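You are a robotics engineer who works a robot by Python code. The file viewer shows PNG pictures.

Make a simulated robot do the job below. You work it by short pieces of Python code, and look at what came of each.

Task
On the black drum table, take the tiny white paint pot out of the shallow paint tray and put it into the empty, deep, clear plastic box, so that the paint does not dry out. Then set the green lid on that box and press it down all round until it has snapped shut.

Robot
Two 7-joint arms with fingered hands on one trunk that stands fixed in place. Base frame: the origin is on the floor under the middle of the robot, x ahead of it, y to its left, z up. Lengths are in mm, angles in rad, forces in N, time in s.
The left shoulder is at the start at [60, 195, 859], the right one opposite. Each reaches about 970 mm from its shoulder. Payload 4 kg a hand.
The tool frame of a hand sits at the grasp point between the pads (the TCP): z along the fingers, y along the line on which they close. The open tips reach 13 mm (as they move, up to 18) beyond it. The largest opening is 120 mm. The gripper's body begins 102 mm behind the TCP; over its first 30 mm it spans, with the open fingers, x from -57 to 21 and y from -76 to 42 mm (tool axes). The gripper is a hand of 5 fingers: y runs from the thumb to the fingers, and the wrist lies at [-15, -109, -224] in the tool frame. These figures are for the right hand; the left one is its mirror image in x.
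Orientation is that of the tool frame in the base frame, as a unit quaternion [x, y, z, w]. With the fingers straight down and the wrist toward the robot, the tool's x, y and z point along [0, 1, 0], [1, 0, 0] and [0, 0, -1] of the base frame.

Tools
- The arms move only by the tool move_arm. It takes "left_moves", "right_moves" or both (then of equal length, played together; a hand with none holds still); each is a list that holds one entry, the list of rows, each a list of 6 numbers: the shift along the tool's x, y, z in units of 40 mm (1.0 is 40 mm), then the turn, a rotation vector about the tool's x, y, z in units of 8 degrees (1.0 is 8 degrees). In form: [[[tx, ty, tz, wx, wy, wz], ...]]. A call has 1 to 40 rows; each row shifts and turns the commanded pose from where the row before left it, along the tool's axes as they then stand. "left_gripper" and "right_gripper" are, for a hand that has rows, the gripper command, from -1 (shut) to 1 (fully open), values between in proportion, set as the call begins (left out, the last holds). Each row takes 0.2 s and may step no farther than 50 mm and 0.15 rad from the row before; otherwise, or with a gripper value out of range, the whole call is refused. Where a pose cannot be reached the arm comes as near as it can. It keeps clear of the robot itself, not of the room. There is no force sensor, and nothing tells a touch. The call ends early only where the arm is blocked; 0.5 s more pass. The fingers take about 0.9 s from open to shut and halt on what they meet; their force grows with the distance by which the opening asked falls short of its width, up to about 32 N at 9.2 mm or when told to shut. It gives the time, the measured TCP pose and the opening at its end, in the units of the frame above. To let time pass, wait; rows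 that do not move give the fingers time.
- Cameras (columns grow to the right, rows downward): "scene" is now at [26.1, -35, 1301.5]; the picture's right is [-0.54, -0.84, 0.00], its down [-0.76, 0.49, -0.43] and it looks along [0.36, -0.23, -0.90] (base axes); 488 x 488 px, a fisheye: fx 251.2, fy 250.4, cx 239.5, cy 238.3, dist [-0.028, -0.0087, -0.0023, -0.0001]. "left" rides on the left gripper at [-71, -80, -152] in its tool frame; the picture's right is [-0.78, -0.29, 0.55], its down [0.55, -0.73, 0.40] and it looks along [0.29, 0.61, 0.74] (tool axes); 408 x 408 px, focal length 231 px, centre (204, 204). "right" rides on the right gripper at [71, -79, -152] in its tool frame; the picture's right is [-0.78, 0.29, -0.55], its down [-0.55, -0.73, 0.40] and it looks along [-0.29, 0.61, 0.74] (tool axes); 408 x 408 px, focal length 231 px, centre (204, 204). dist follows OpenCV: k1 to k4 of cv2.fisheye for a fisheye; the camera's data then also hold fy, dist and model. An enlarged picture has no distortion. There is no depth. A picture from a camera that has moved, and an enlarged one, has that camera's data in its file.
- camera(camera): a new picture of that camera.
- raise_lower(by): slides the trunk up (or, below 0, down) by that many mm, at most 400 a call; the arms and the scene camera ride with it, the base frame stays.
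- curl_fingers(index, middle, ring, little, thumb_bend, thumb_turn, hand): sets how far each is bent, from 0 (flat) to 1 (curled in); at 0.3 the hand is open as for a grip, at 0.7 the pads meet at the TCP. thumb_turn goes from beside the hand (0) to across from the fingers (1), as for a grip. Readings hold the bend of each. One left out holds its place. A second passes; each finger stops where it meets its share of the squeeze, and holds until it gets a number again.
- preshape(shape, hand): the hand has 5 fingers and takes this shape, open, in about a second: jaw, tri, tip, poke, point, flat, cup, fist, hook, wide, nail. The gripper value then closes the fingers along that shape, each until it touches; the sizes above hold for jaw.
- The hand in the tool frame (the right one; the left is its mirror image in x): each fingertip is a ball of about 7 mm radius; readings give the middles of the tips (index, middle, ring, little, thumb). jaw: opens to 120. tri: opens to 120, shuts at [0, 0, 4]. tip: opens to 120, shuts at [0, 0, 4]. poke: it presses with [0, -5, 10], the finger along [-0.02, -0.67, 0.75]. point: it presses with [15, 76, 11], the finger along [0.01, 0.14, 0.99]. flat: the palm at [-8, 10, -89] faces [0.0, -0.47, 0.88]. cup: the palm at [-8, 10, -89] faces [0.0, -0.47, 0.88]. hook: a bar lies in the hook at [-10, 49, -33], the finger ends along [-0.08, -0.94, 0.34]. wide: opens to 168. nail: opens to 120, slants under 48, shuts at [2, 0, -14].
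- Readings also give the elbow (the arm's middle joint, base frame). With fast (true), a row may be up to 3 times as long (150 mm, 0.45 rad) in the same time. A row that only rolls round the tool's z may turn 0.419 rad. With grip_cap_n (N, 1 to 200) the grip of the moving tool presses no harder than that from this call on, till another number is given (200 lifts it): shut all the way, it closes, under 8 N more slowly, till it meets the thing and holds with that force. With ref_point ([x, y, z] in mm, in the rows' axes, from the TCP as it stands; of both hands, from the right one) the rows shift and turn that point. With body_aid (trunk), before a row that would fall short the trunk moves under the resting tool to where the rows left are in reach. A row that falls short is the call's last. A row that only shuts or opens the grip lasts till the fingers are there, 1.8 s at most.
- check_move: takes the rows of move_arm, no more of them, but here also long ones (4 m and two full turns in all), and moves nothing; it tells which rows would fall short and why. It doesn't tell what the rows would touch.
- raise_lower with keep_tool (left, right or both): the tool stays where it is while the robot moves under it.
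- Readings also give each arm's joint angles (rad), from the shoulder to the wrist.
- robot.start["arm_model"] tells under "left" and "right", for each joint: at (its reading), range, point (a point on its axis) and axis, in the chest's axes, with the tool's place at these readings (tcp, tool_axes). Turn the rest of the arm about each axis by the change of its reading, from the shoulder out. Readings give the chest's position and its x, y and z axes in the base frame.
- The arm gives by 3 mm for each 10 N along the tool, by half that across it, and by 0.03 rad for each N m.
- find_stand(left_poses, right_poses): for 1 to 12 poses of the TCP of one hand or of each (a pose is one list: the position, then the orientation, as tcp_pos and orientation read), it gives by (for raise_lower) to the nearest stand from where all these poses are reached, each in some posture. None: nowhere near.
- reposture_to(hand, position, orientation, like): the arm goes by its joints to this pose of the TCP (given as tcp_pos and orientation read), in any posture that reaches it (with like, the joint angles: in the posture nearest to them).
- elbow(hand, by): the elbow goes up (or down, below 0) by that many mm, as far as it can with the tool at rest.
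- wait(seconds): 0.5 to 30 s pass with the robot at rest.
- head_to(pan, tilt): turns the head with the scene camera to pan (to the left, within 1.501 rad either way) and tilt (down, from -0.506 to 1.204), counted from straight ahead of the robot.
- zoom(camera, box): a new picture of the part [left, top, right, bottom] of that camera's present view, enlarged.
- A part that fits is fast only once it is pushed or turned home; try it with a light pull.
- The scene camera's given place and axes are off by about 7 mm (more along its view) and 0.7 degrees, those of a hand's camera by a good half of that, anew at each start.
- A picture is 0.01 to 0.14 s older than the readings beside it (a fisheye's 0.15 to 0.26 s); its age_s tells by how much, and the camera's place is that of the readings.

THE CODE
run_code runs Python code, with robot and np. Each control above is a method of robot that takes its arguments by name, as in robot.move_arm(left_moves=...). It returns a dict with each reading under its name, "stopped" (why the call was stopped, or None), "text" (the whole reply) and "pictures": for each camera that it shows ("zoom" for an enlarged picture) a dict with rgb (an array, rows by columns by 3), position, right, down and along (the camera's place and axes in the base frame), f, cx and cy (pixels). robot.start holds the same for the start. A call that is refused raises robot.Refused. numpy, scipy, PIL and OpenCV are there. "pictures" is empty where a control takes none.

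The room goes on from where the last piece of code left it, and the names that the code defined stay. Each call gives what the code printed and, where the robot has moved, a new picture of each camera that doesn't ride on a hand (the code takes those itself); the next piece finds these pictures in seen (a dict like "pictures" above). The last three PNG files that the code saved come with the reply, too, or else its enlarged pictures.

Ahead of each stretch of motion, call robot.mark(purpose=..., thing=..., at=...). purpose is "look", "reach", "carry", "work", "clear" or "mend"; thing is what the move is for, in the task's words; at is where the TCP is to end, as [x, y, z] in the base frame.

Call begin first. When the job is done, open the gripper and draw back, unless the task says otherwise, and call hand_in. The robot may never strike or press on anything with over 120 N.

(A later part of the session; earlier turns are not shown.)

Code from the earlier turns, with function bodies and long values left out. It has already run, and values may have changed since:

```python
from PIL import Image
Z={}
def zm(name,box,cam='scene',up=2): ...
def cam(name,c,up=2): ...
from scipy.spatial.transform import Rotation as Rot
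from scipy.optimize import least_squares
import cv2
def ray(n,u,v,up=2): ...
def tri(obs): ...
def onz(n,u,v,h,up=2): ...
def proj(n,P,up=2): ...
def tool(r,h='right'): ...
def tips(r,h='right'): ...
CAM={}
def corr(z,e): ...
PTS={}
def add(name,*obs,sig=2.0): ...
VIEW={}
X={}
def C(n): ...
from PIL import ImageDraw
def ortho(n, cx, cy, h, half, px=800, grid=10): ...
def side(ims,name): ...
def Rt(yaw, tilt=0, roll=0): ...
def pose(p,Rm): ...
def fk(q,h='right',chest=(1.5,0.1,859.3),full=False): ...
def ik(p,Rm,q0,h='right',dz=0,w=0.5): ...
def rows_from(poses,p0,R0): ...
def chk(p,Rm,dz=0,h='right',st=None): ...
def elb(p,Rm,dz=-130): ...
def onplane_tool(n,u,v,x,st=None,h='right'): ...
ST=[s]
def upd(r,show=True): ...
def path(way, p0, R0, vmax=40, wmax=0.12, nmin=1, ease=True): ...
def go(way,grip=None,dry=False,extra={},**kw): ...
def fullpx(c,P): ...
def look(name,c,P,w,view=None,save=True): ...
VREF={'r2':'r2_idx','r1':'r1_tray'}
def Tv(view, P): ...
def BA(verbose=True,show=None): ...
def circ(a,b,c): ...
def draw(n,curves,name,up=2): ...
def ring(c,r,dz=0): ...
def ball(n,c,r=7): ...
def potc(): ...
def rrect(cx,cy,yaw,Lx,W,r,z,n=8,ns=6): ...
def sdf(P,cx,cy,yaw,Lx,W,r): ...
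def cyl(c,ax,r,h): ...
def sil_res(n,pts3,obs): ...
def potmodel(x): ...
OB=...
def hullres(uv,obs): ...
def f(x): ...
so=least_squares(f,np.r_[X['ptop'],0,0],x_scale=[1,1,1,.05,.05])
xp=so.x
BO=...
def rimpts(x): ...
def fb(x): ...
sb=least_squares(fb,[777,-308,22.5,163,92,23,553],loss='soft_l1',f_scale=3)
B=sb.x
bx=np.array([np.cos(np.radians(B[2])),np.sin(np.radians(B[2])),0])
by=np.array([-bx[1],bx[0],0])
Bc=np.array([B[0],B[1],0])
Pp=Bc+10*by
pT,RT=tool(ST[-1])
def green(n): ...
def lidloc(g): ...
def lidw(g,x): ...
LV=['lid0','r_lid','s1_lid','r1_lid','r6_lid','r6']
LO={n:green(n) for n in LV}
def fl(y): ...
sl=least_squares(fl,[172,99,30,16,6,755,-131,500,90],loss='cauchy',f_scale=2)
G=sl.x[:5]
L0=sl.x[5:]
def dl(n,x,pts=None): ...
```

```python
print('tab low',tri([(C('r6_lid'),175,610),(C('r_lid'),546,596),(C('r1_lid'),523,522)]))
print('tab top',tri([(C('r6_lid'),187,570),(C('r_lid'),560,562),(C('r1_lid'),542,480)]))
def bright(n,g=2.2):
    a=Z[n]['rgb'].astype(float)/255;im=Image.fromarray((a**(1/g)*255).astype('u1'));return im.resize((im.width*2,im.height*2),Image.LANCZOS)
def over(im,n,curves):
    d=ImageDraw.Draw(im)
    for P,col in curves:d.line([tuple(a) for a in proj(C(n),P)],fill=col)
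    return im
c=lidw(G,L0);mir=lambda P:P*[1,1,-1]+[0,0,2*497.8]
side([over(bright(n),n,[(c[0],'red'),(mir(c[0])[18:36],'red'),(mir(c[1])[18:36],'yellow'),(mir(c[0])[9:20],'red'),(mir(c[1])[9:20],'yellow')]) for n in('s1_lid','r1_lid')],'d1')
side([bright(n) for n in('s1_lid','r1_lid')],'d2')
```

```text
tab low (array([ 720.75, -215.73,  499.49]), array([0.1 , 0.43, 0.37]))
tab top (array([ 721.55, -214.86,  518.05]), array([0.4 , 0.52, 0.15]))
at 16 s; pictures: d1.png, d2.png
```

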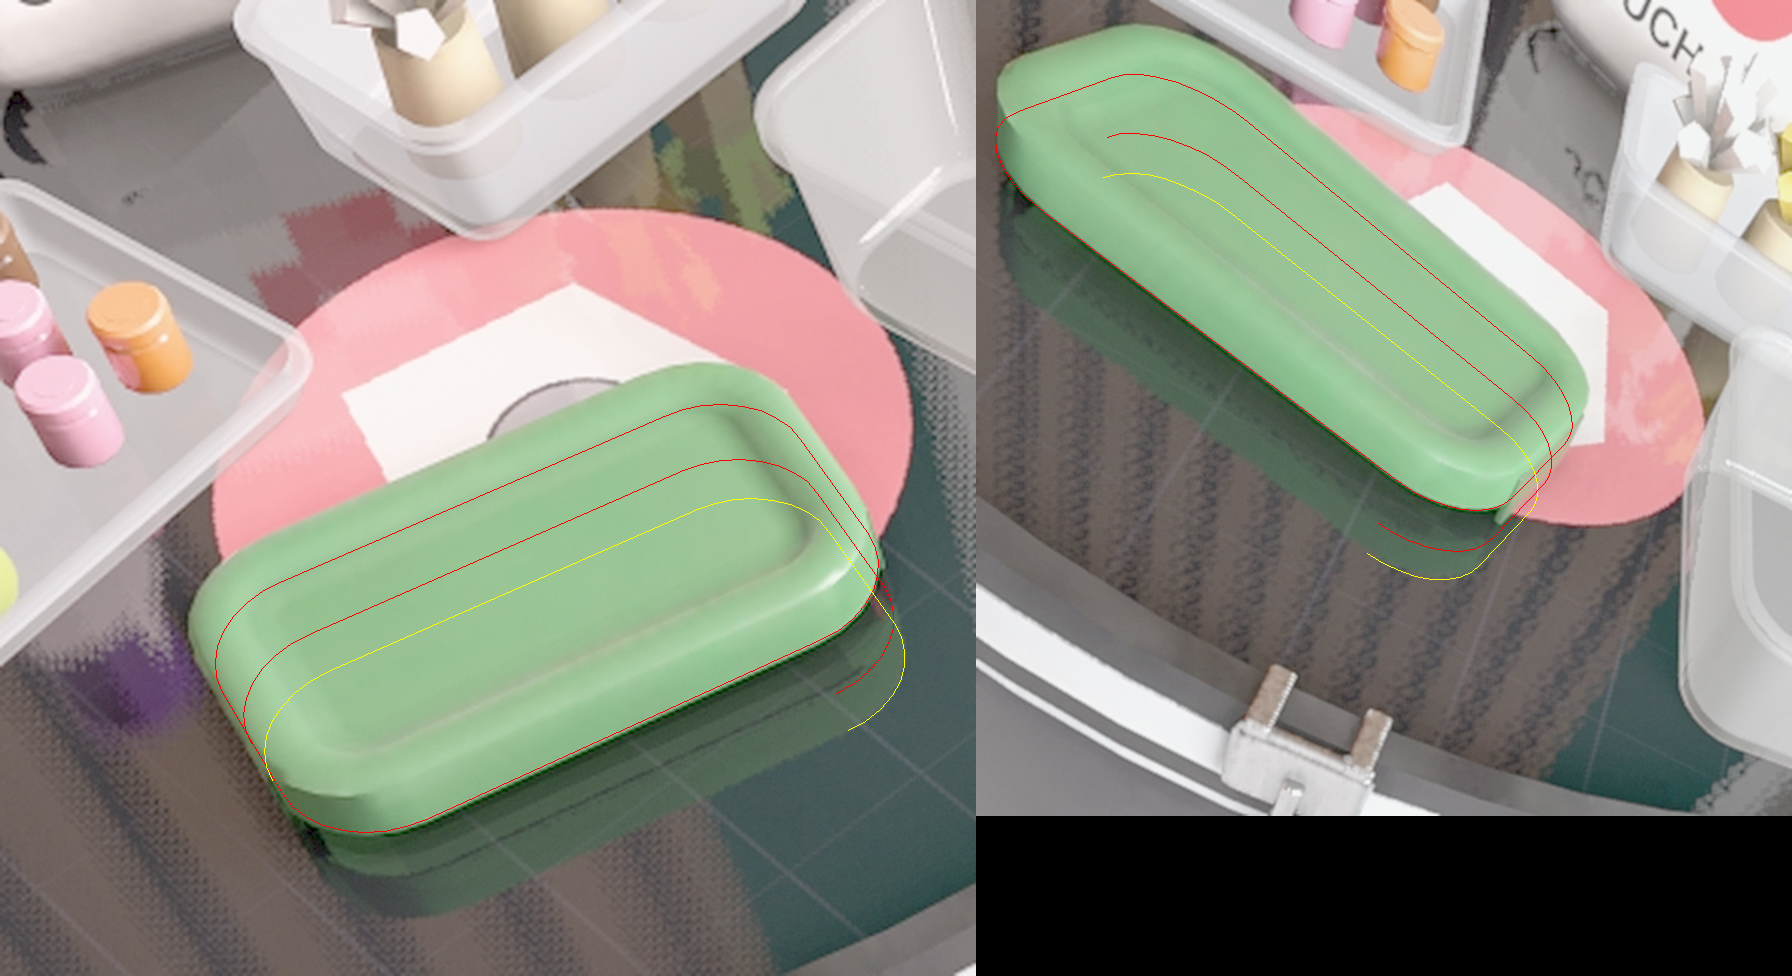

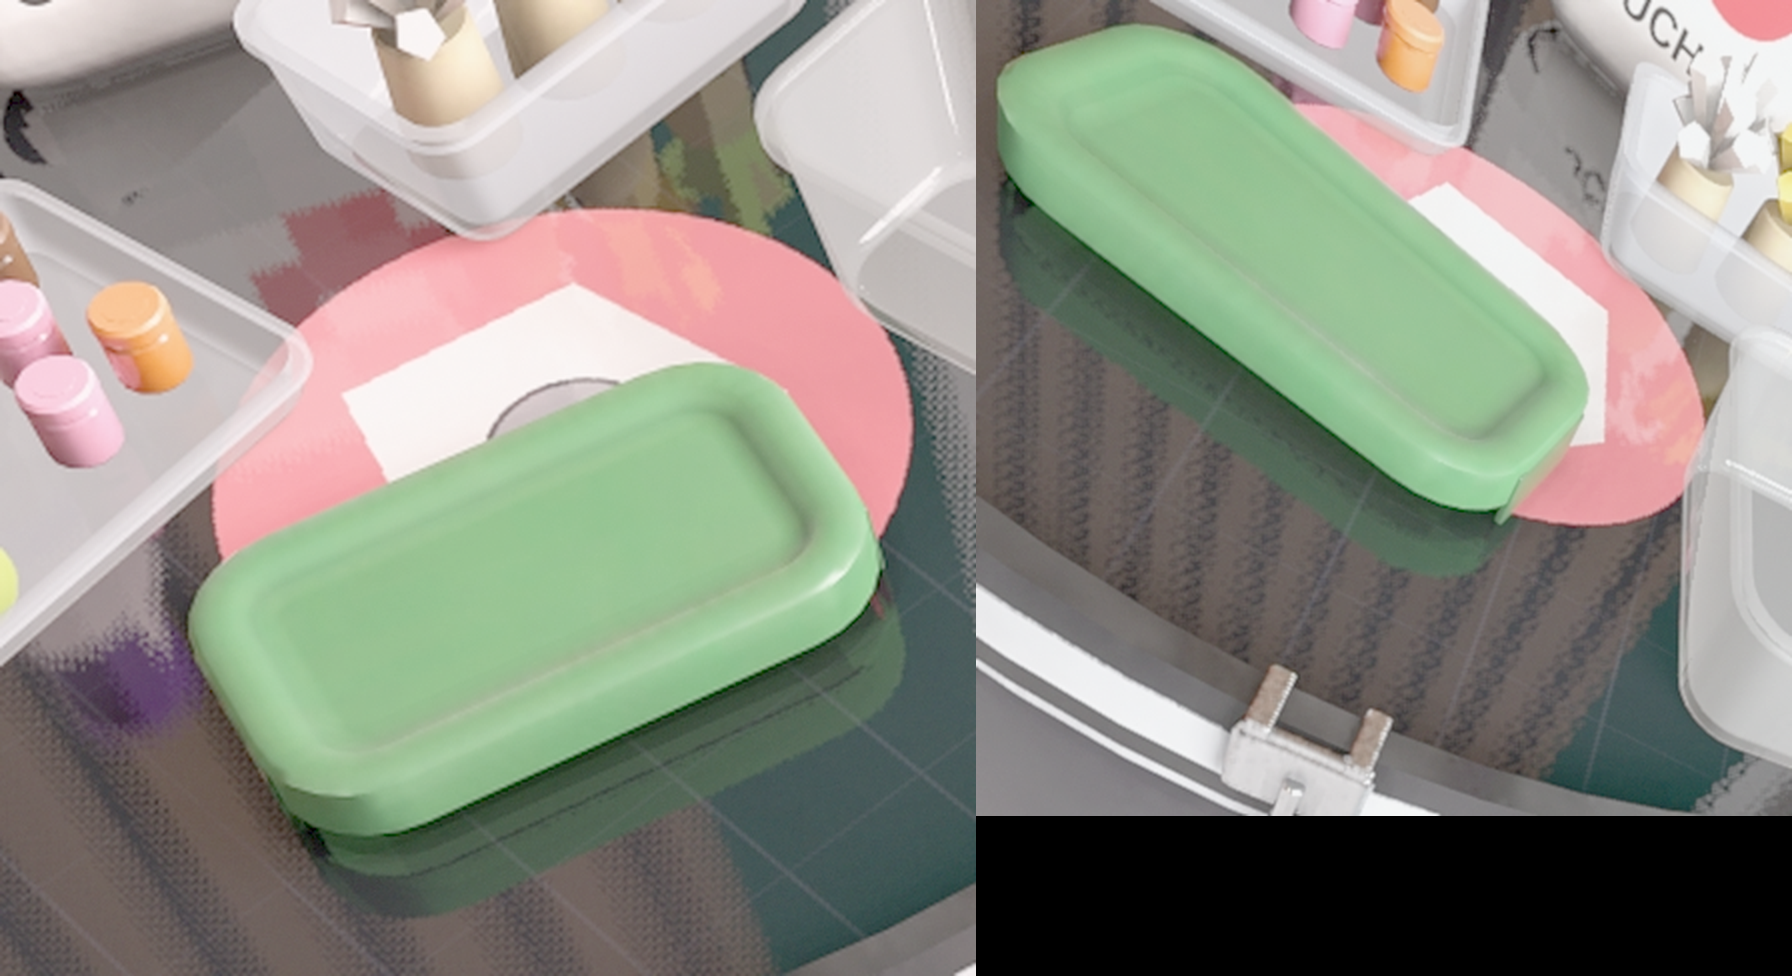

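```python
pT,RT=tool(ST[-1])
robot.mark(purpose='clear',thing='white paint pot',at=[float(pT[0]),float(pT[1]),575])
pre=[(pT+[0,0,-1],RT),(pT+[0,0,-1],RT),(pT+[0,0,-1],RT),(pT+[0,0,8],RT),(pT+[0,0,28],RT),(pT+[-1,3,54],Rt(21,6.5,-2))]
upd(robot.move_arm(right_moves=[rows_from(pre,pT,RT)],right_gripper=40/60-1))
RL=Rt(0,1.0)
robot.mark(purpose='reach',thing='green lid',at=[746,-127,520])
go([(np.array([760,-240,596.]),Rt(13,4.5)),(np.array([746,-127,572.]),RL)],vmax=38)
upd(robot.preshape(shape='jaw',hand='right'))
cam('r8','right');CAM['r8']='right';VIEW['r8']='r8';VREF['r8']='r8'
look('s8_box','scene',[774,-307,530],46,'s8')
look('s8_lid','scene',[746,-131,520],60,'s8')
pass
```

```text
t 18.5 stop None tcp [ 768.4 -293.9  575.1] yaw 20.78 tilt 6.46 roll 2.09 open 39.2 q [0.613, 0.801, 0.731, 1.506, -1.107, 0.426, 0.159] chest [1.9, -0.5, 728.3]
  tips [[0.0, 26.6, 5.4], [-8.6, -8.4, -56.0], [-24.2, -10.3, -66.0], [-37.0, -9.7, -72.3], [-0.2, -28.6, 3.2]] bend [0.56, 0.93, 0.95, 0.96, 0.57, 1.0]
t 20.2 stop None tcp [ 744.5 -128.5  573.1] yaw -0.00 tilt 0.89 roll 0.08 open 39.2 q [0.089, 0.747, 0.312, 1.681, -1.543, 0.525, 1.286] chest [1.9, -0.1, 728.4]
  tips [[0.0, 26.6, 5.4], [-8.6, -8.4, -56.0], [-24.2, -10.3, -66.0], [-37.0, -9.7, -72.3], [-0.2, -28.6, 3.2]] bend [0.56, 0.93, 0.95, 0.96, 0.57, 1.0]
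t 21.1 stop None tcp [ 744.6 -128.8  573.1] yaw -0.00 tilt 0.89 roll 0.08 open 110.4 q [0.091, 0.747, 0.312, 1.681, -1.541, 0.524, 1.283] chest [1.9, -0.1, 728.4]
  tips [[5.7, 66.3, 4.8], [-11.2, 63.0, 4.3], [-27.7, 58.8, 1.5], [-44.6, 60.1, -12.4], [0.1, -67.2, 1.5]] bend [0.31, 0.33, 0.36, 0.36, 0.34, 0.98]
r8 {'position': array([662.2, -58.2, 724.3]), 'right': array([ 0.28, -0.78,  0.55]), 'down': array([-0.73, -0.55, -0.41]), 'along': array([ 0.63, -0.29, -0.73]), 'f': 231.4, 'cx': 204.0, 'cy': 204.0, 'age_s': 0.039}
at 24 s; pictures: scene, r8.png, s8_box.png, s8_lid.png
```

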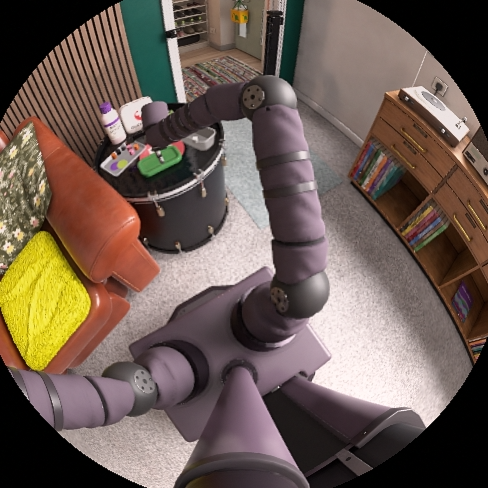

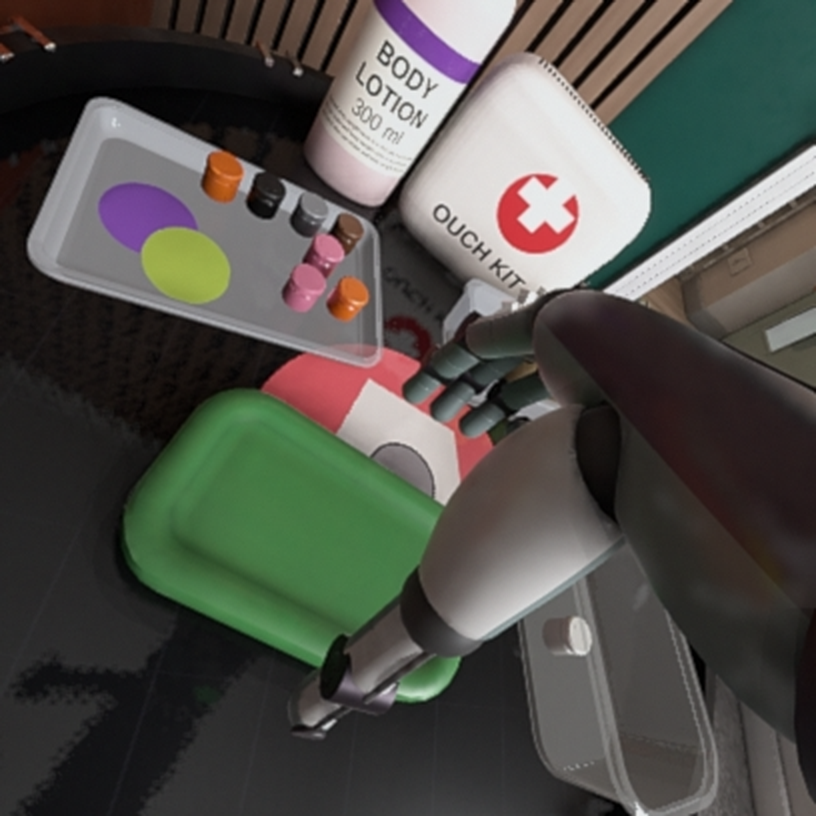

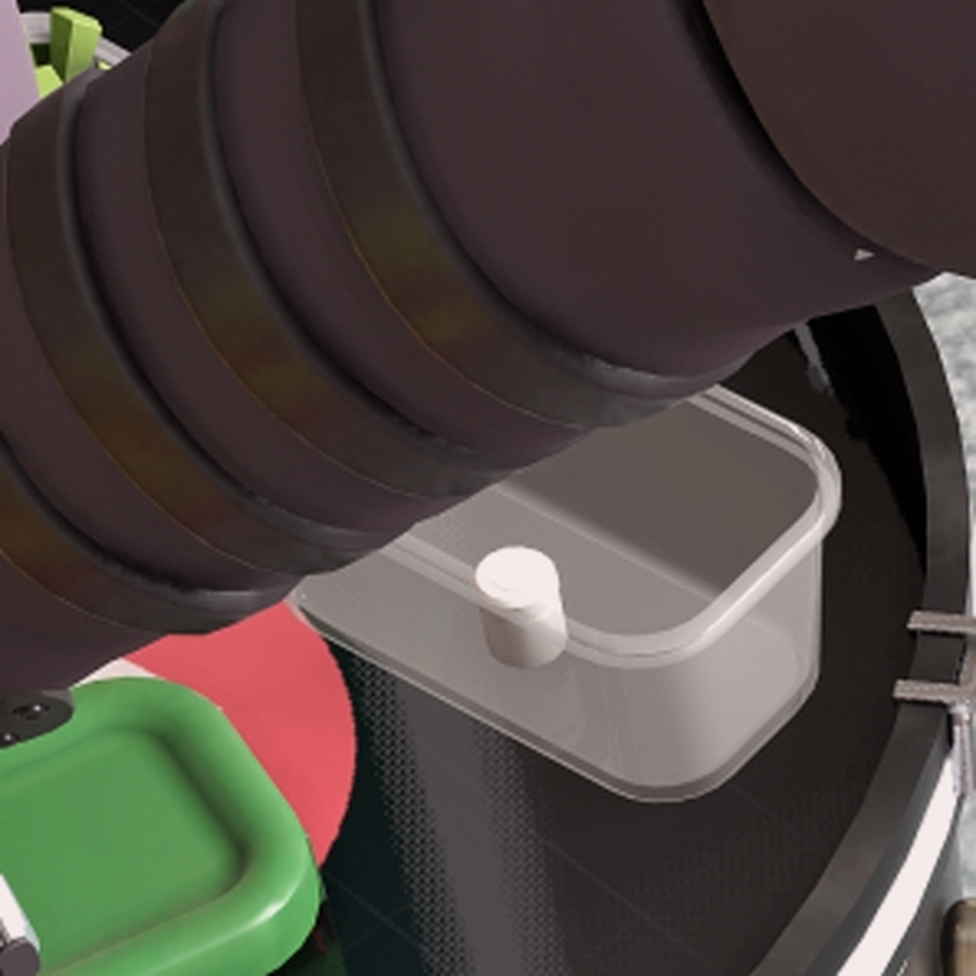

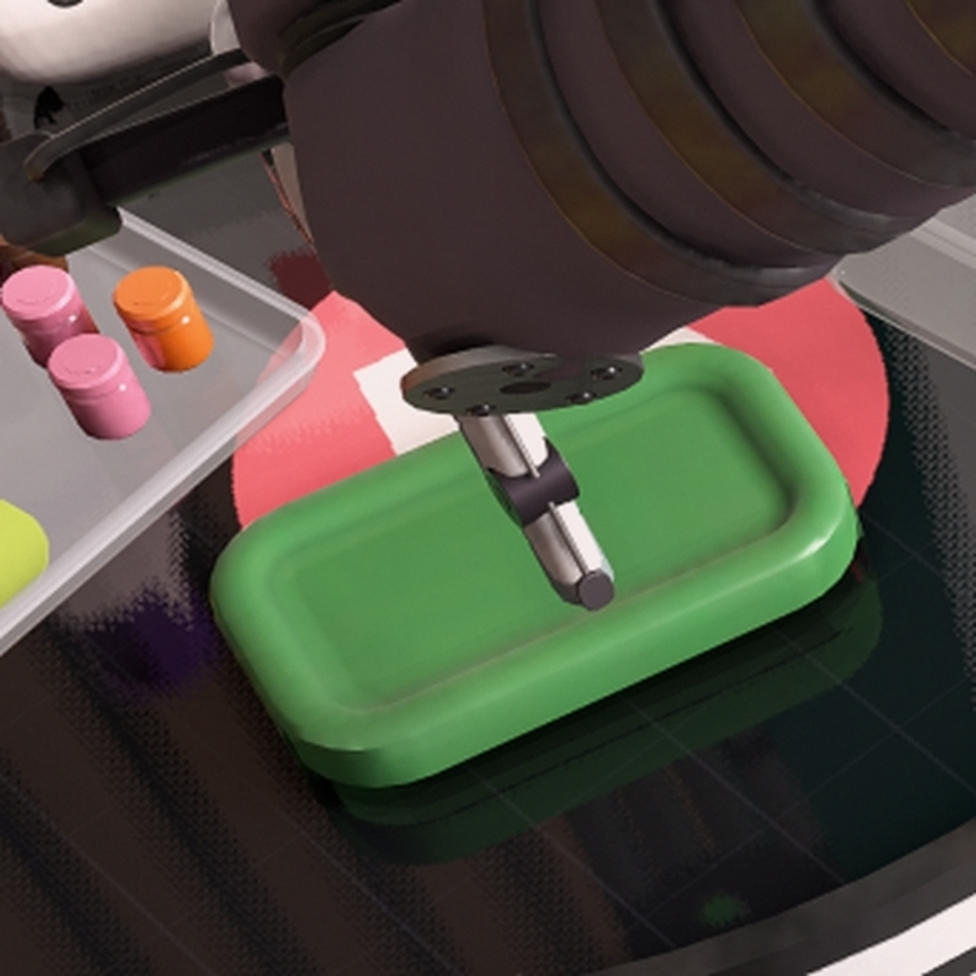

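```python
look('r8_lid','right',[746,-115,515],210,'r8',False);look('r8_tray','right',[900,-40,520],110,'r8',False);look('r8_box','right',[760,-310,535],140,'r8',False)
side([dl(n,L0) for n in('r8_lid','s8_lid')],'d1')
side([draw('r8_tray',potc(),None),draw('r8_box',[(rrect(*B),'red')],None)],'d2')
```

```text
at 28 s; pictures: d1.png, d2.png
```

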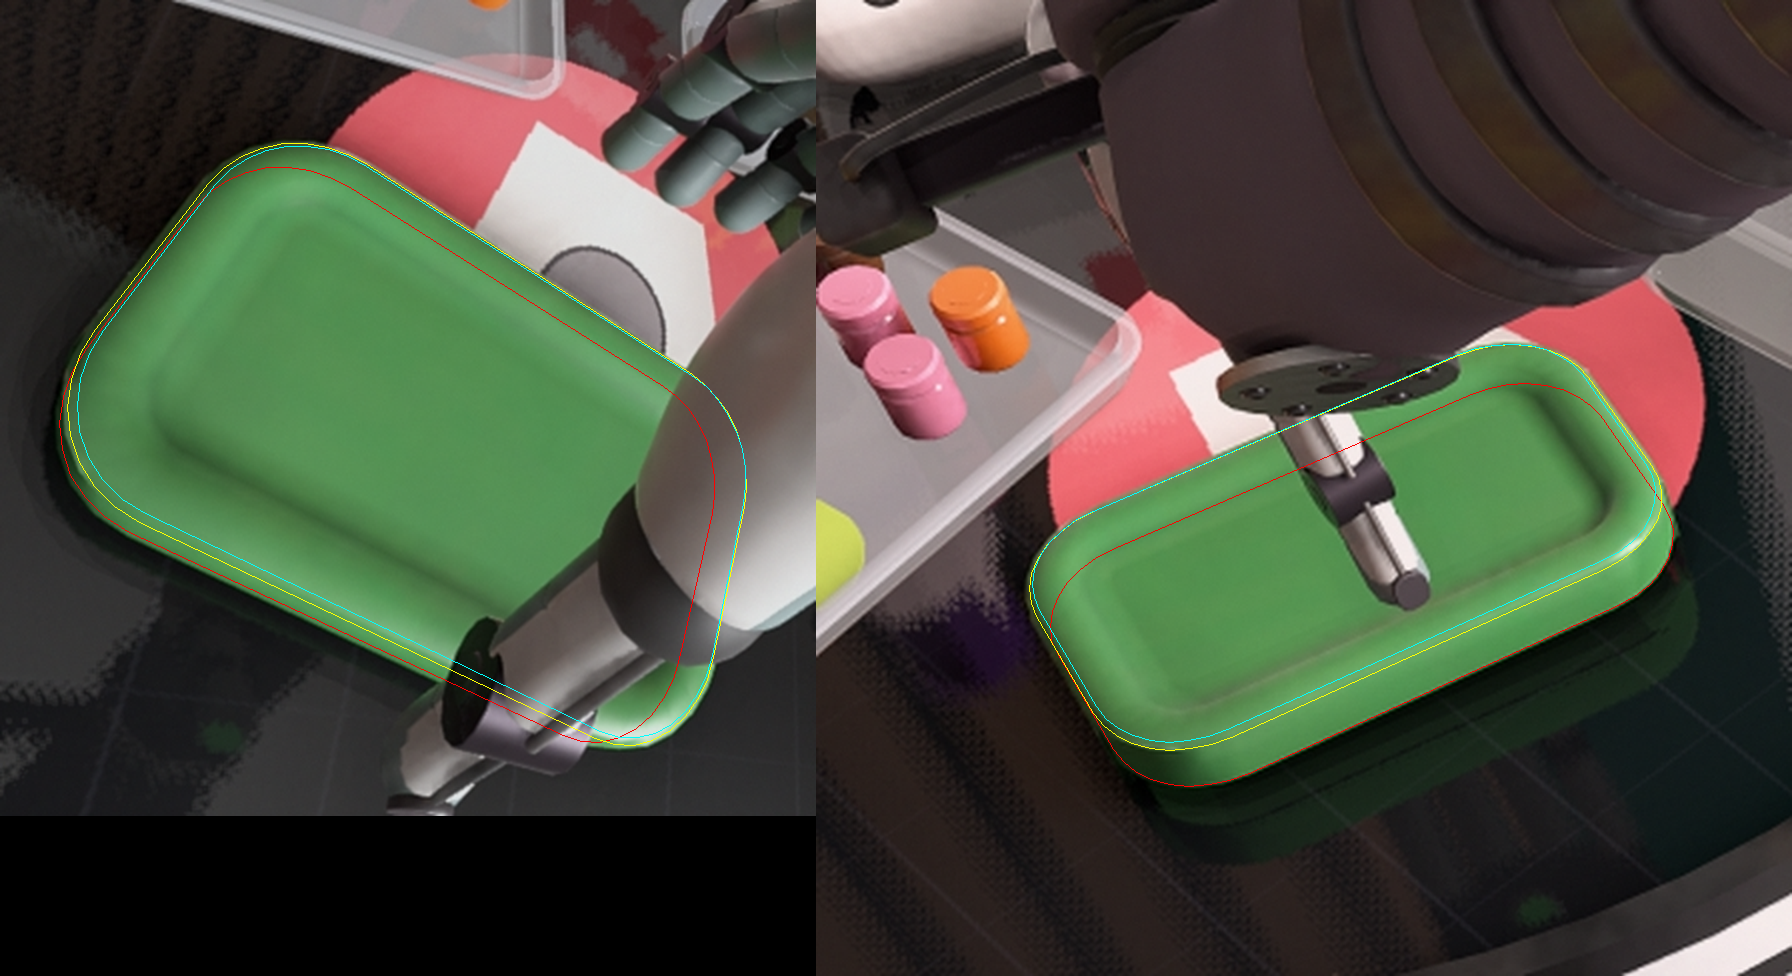

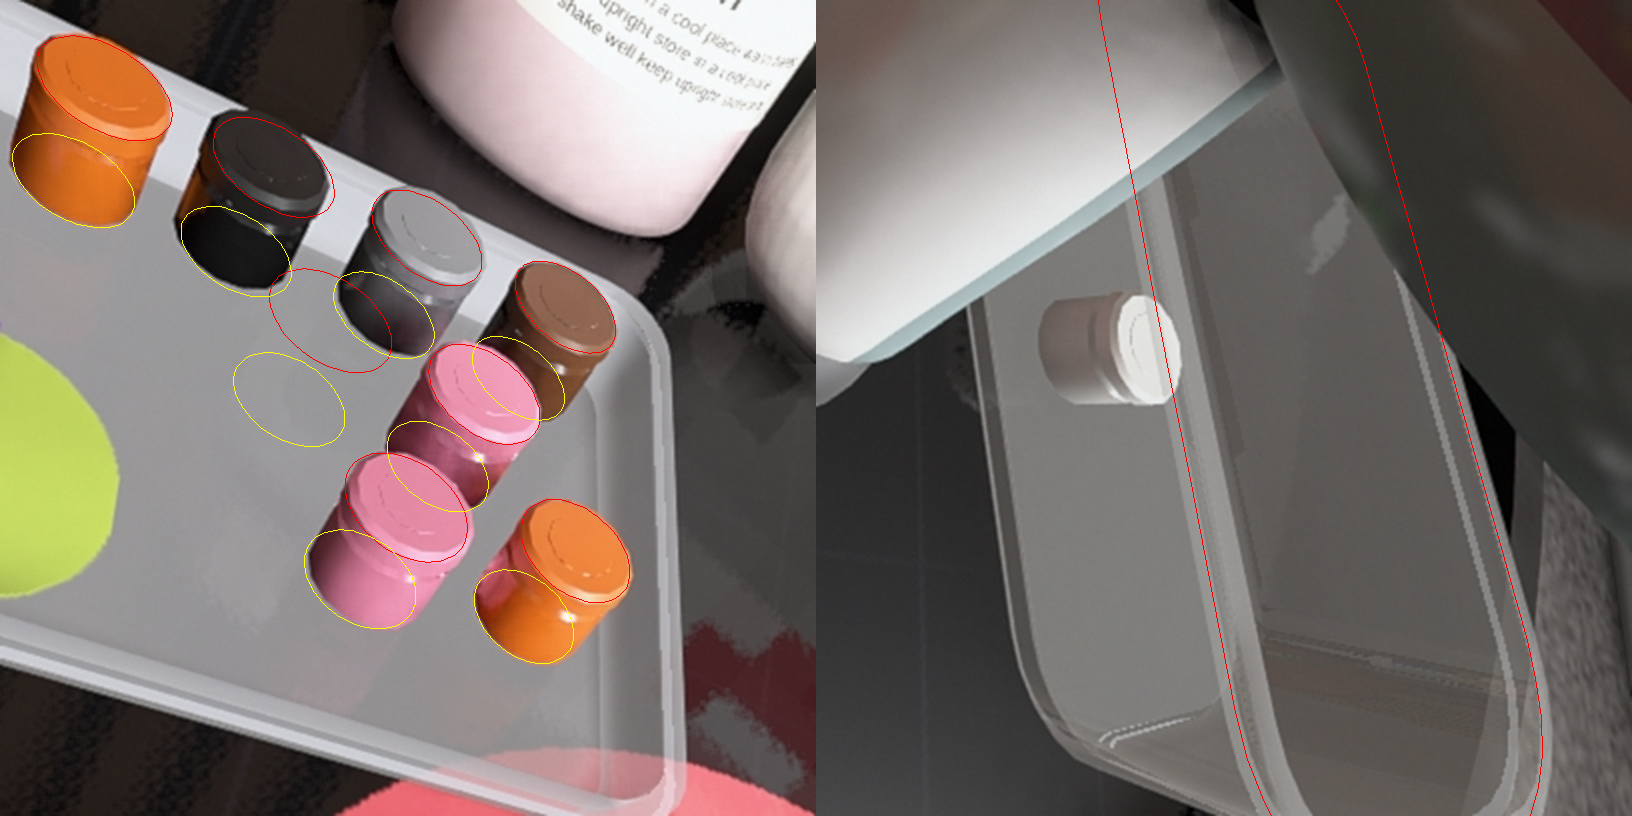

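```python
go([(np.array([745.8,-127.5,520.]),RL)],vmax=15)
upd(robot.move_arm(right_moves=[[[0,0,0,0,0,0]]],right_gripper=-1,grip_cap_n=15))
look('r9','right',[746,-115,515],260,'r9',False);VREF['r9']='r9';look('s9','scene',[746,-131,520],60,'s8',False)
side([dl(n,L0) for n in('r9','s9')],'d1')
print(tips(ST[-1]))
```

```text
t 31.4 stop None tcp [ 746.9 -126.2  518.8] yaw -0.00 tilt 0.97 roll -0.00 open 112.6 q [0.096, 0.831, 0.244, 1.684, -1.742, 0.463, 1.471] chest [1.9, -0.1, 728.4]
  tips [[6.4, 66.5, 4.2], [-10.6, 67.3, 3.7], [-26.8, 67.0, -0.7], [-42.8, 63.9, -15.7], [0.1, -67.2, 1.5]] bend [0.3, 0.3, 0.3, 0.33, 0.34, 0.98]
t 33.0 stop None tcp [ 746.8 -126.1  519. ] yaw -0.00 tilt 0.89 roll 0.08 open 97.7 q [0.096, 0.831, 0.244, 1.684, -1.74, 0.463, 1.47] chest [1.9, -0.1, 728.4]
  tips [[6.3, 57.5, 4.5], [-11.0, 56.3, 5.8], [-26.9, 57.1, 0.0], [-43.0, 55.4, -14.6], [-0.4, -51.0, 4.6]] bend [0.37, 0.37, 0.37, 0.4, 0.39, 0.99]
[[ 804.36 -119.81  515.39]
 [ 803.18 -137.11  514.09]
 [ 803.89 -153.    519.93]
 [ 801.97 -169.08  534.52]
 [ 695.88 -126.51  513.61]]
at 33 s; pictures: scene, d1.png
```

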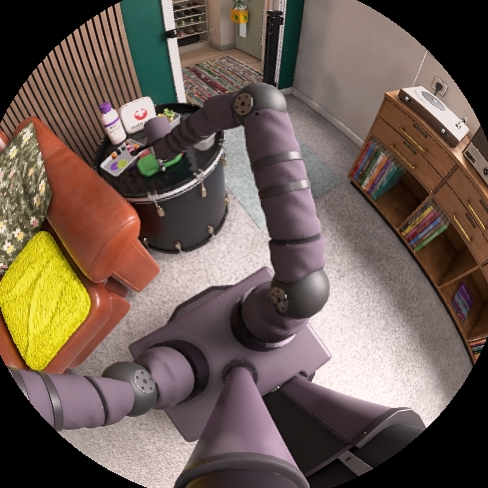

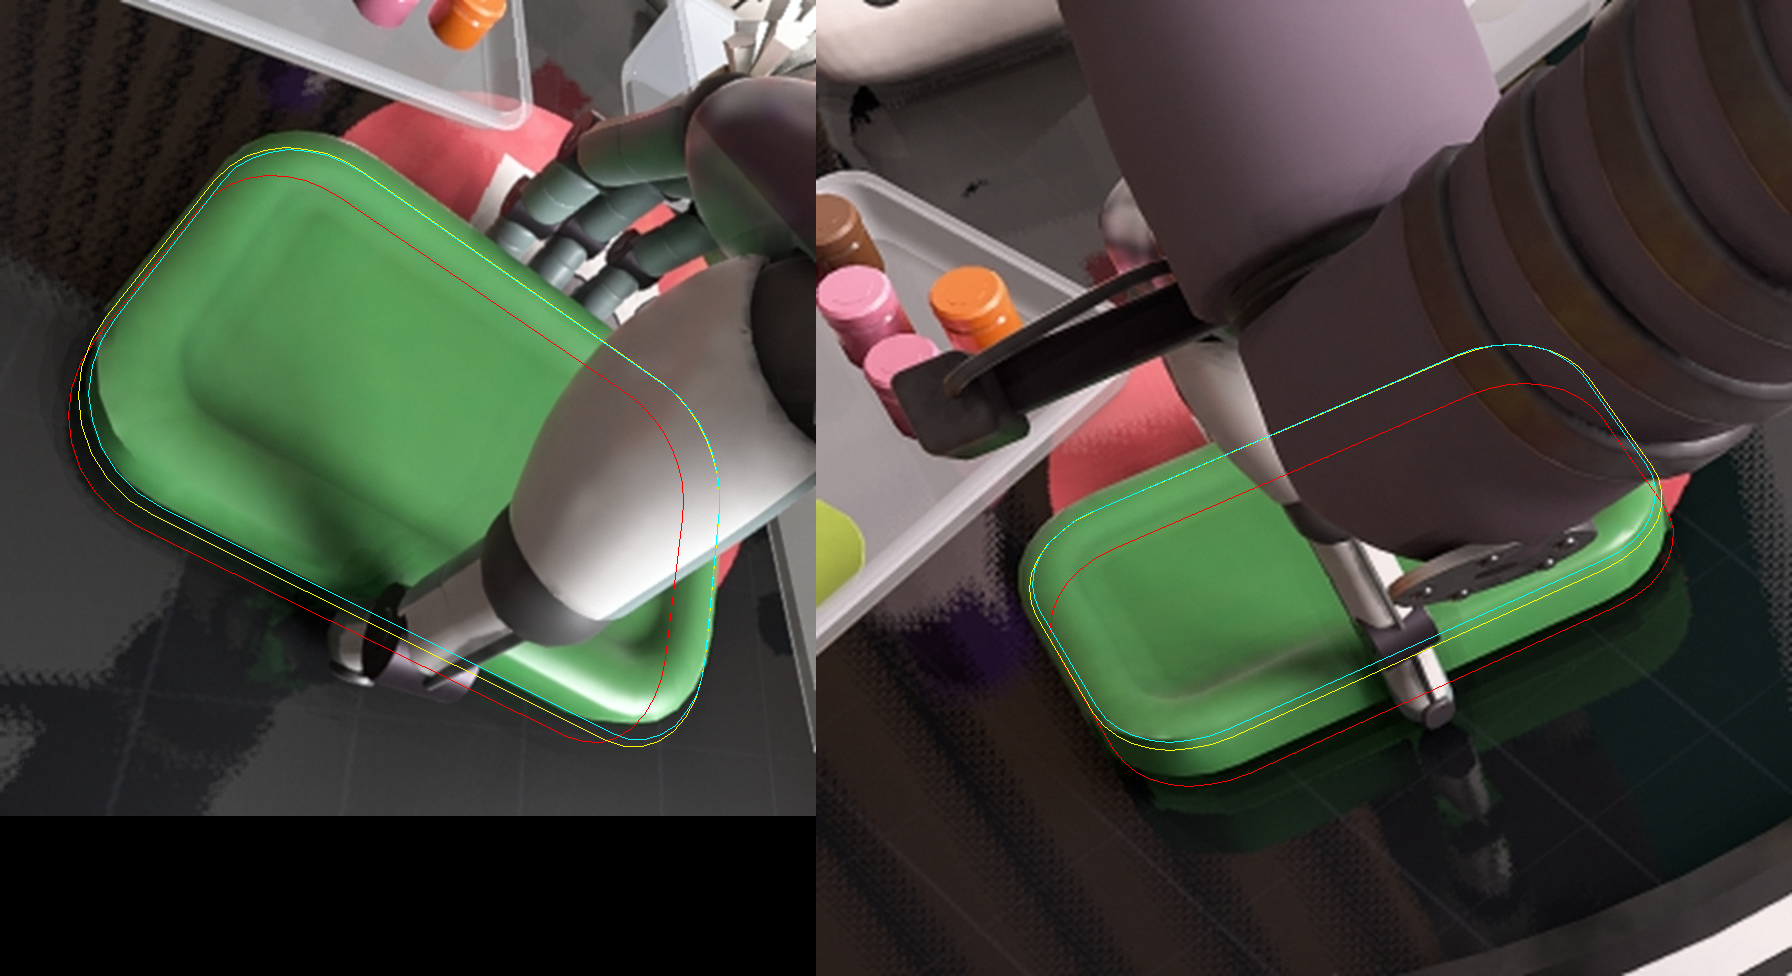

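```python
def edgepts(n,model,thr=18,maxd=14,excl=None):
    # green outline points that lie near the model's outline
    c=green(n);dd=hullres(proj(C(n),model),c);return c[np.abs(dd)<maxd]
def fitlid(views,x0,free6=True,maxd=(30,12,6),pri=None):
    x=np.array(x0,float)
    for md in maxd:
        m=np.vstack(lidw(G,x));ob={n:edgepts(n,m,maxd=md) for n in views}
        def f(y):
            m=np.vstack(lidw(G,y));r=[hullres(proj(C(n),m),ob[n]) for n in views]
            if pri is not None:r.append((y-x0)/pri)
            return np.concatenate(r)
        so=least_squares(f,x,loss='cauchy',f_scale=1.5);x=so.x
    print('lid',x,'med',np.median(np.abs(so.fun)),{n:len(ob[n]) for n in ob},'sd',np.sqrt(np.diag(np.linalg.inv(so.jac.T@so.jac)))*2)
    return x,ob
L8,_=fitlid(['r8_lid','s8_lid'],np.r_[L0,0,0],pri=np.array([5,5,1,5,.3,.3]))
L9,ob=fitlid(['r9','s9'],np.r_[L0+[4.5,0,0,0],0,0],pri=np.array([5,5,1,5,1,1]))
side([dl(n,L9,ob[n]) for n in('r9','s9')],'d1')
def lidR(x):return Rot.from_euler('z',x[3],degrees=True).as_matrix()@Rot.from_euler('xy',x[4:6],degrees=True).as_matrix()
pT,RT=tool(ST[-1])
Ph=RT.T@(L9[:3]-pT);Rh=RT.T@lidR(L9);print(Ph,Rh)
def tool_for(c,yaw):
    Rl=Rot.from_euler('z',yaw,degrees=True).as_matrix();A=Rl@Rh.T;return np.array(c)-A@Ph,A
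Pt,At=tool_for([B[0],B[1],581],B[2]);print(Pt,At)
way=[(pT+[0,0,30],RT),(np.array([748,-140,588.]),Rt(-5,1)),(np.array([760,-225,604.]),Rt(-38,1)),(Pt,At)]
go(way,dry=True,vmax=30)
go(way+[(Pt-[0,0,40],At)],dry=True,vmax=30)
```

```text
lid [ 745.08 -130.95  508.07   90.07    0.     -0.04] med 0.5206031738128729 {'r8_lid': 97, 's8_lid': 103} sd [0.14 0.1  0.17 0.2  0.13 0.2 ]
lid [ 751.41 -130.7   507.67   89.51   -0.53    1.18] med 0.9481998064274961 {'r9': 72, 's9': 47} sd [0.3  0.13 0.48 0.38 0.27 0.51]
[-4.58  4.43 11.41] [[ 1.    0.01  0.02]
 [ 0.01 -1.    0.01]
 [ 0.02 -0.01 -1.  ]]
[ 775.94 -301.69  592.46] [[ 0.92  0.39  0.02]
 [ 0.39 -0.92  0.  ]
 [ 0.02  0.01 -1.  ]]
12 rows every row is in reach
right fingertips at the last pose, as now bent (base frame): [[804.0, -352.0, 587.0], [789.0, -359.0, 587.0], [774.0, -365.0, 591.0], [758.0, -370.0, 606.0], [757.0, -255.0, 586.0]]
16 rows every row is in reach
right fingertips at the last pose, as now bent (base frame): [[804.0, -352.0, 547.0], [789.0, -359.0, 547.0], [774.0, -365.0, 551.0], [758.0, -370.0, 566.0], [757.0, -255.0, 546.0]]
at 33 s; pictures: scene, d1.png
```

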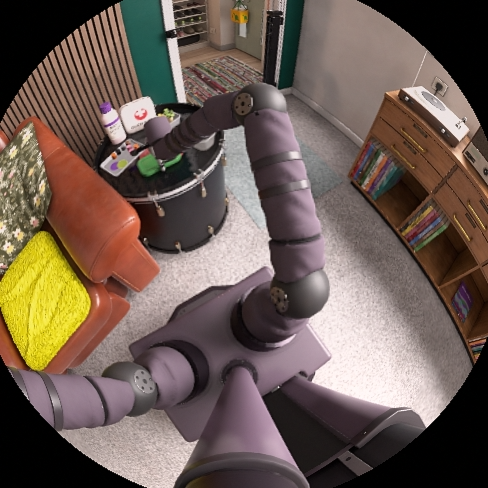

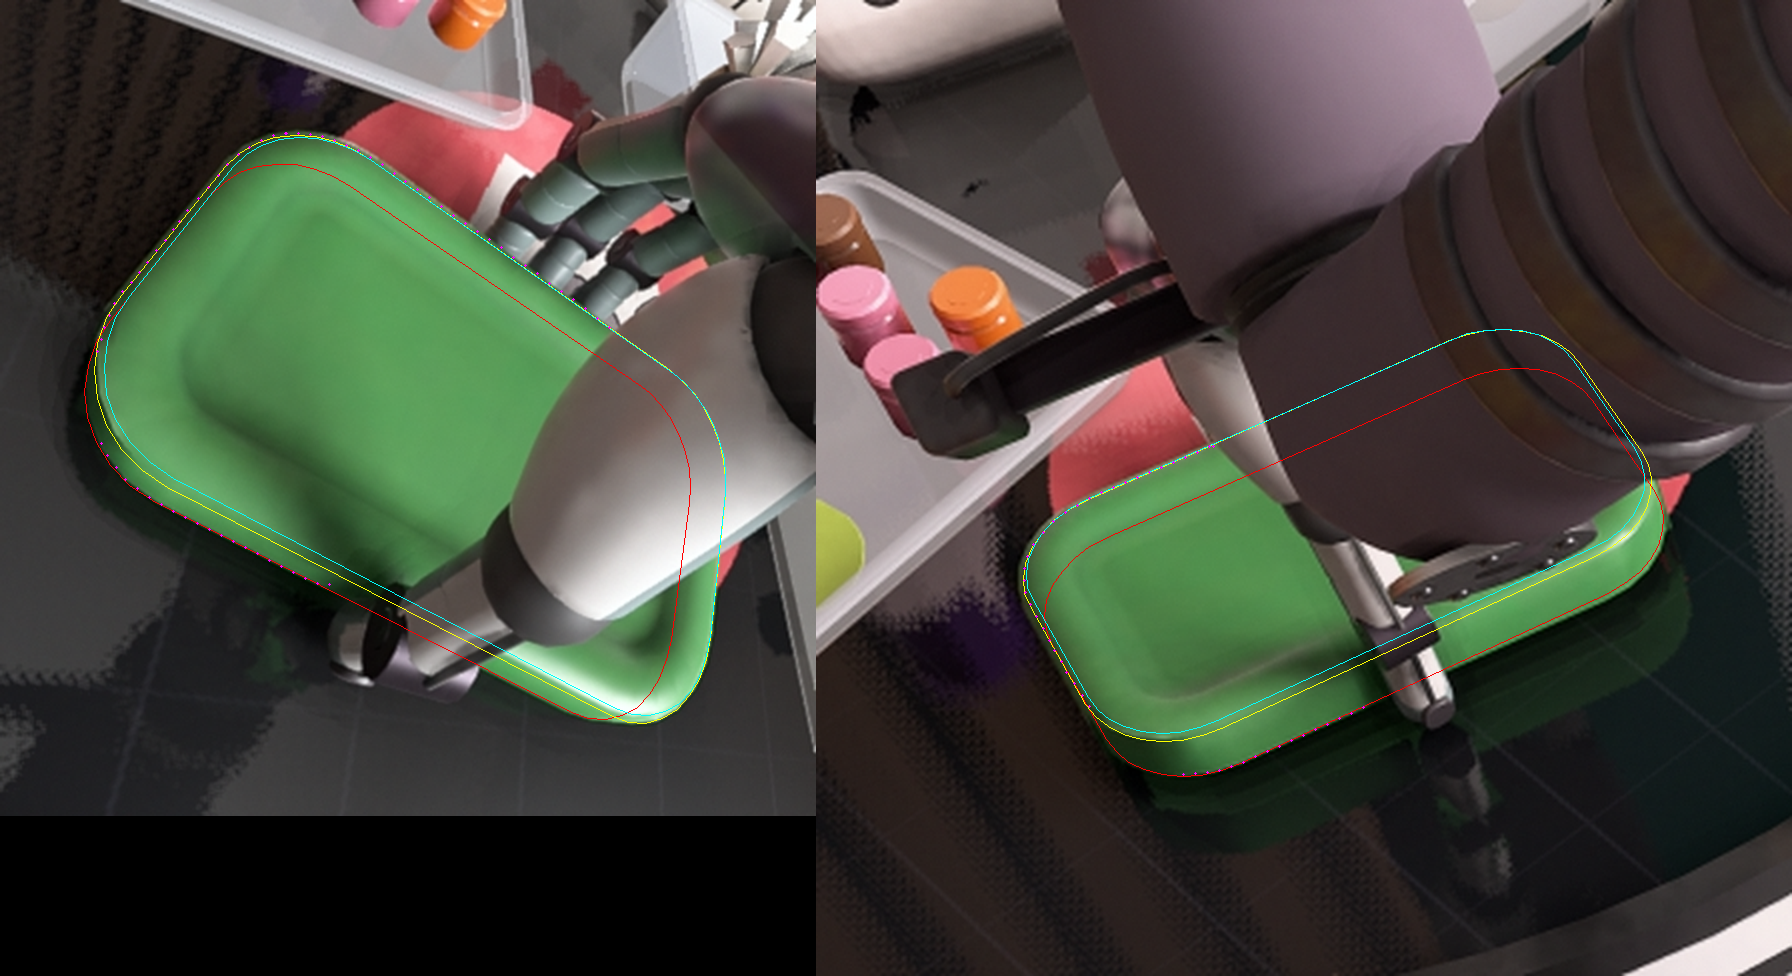

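```python
L9[4:]=0
Ph=RT.T@(L9[:3]-pT);Rh=RT.T@lidR(L9)
Pt,At=tool_for([B[0],B[1],579],B[2]);print(Pt)
robot.mark(purpose='carry',thing='green lid',at=[float(Pt[0]),float(Pt[1]),562])
way=[(pT+[0,0,28],RT),(np.array([748,-142,588.]),Rt(-6,1)),(np.array([760,-228,604.]),Rt(-40,1)),(Pt,At)]
go(way,vmax=28,wmax=0.12)
pT,RT=tool(ST[-1])
cam('r10','right');CAM['r10']='right';VIEW['r10']='r10';VREF['r10']='r10'
look('r10z','right',[774,-307,580],290,'r10',False);look('s10','scene',[774,-307,560],56,'s10')
def lid_from_tool(st):
    p,A=tool(st);Rl=A@Rh;e=Rot.from_matrix(Rl).as_euler('xyz',degrees=True);return np.r_[p+A@Ph,e[2],e[0],e[1]]
L10=lid_from_tool(ST[-1]);print(L10)
side([over(dl(n,L10),n,[(rrect(*B),'white')]) for n in('r10z','s10')],'d1')
```

```text
[ 776.12 -301.5   590.33]
t 35.9 stop None tcp [ 776.5 -301.2  591.5] yaw -67.04 tilt 0.99 roll -0.27 open 96.9 q [0.012, 0.918, 0.143, 1.208, -1.253, 1.169, 1.824] chest [1.3, -0.4, 729.1]
  tips [[6.2, 56.5, 5.3], [-11.0, 56.3, 5.8], [-29.0, 57.7, -0.3], [-43.0, 55.4, -14.6], [-0.4, -51.0, 4.6]] bend [0.37, 0.37, 0.38, 0.4, 0.39, 0.99]
r10 {'position': array([ 808. , -199.3,  743.2]), 'right': array([-0.61, -0.57,  0.55]), 'down': array([-0.79,  0.46, -0.41]), 'along': array([-0.02, -0.69, -0.73]), 'f': 231.4, 'cx': 204.0, 'cy': 204.0, 'age_s': 0.05}
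[ 774.14 -307.23  580.15   22.47   -0.1    -0.35]
at 36 s; pictures: scene, r10.png, s10.png, d1.png
```

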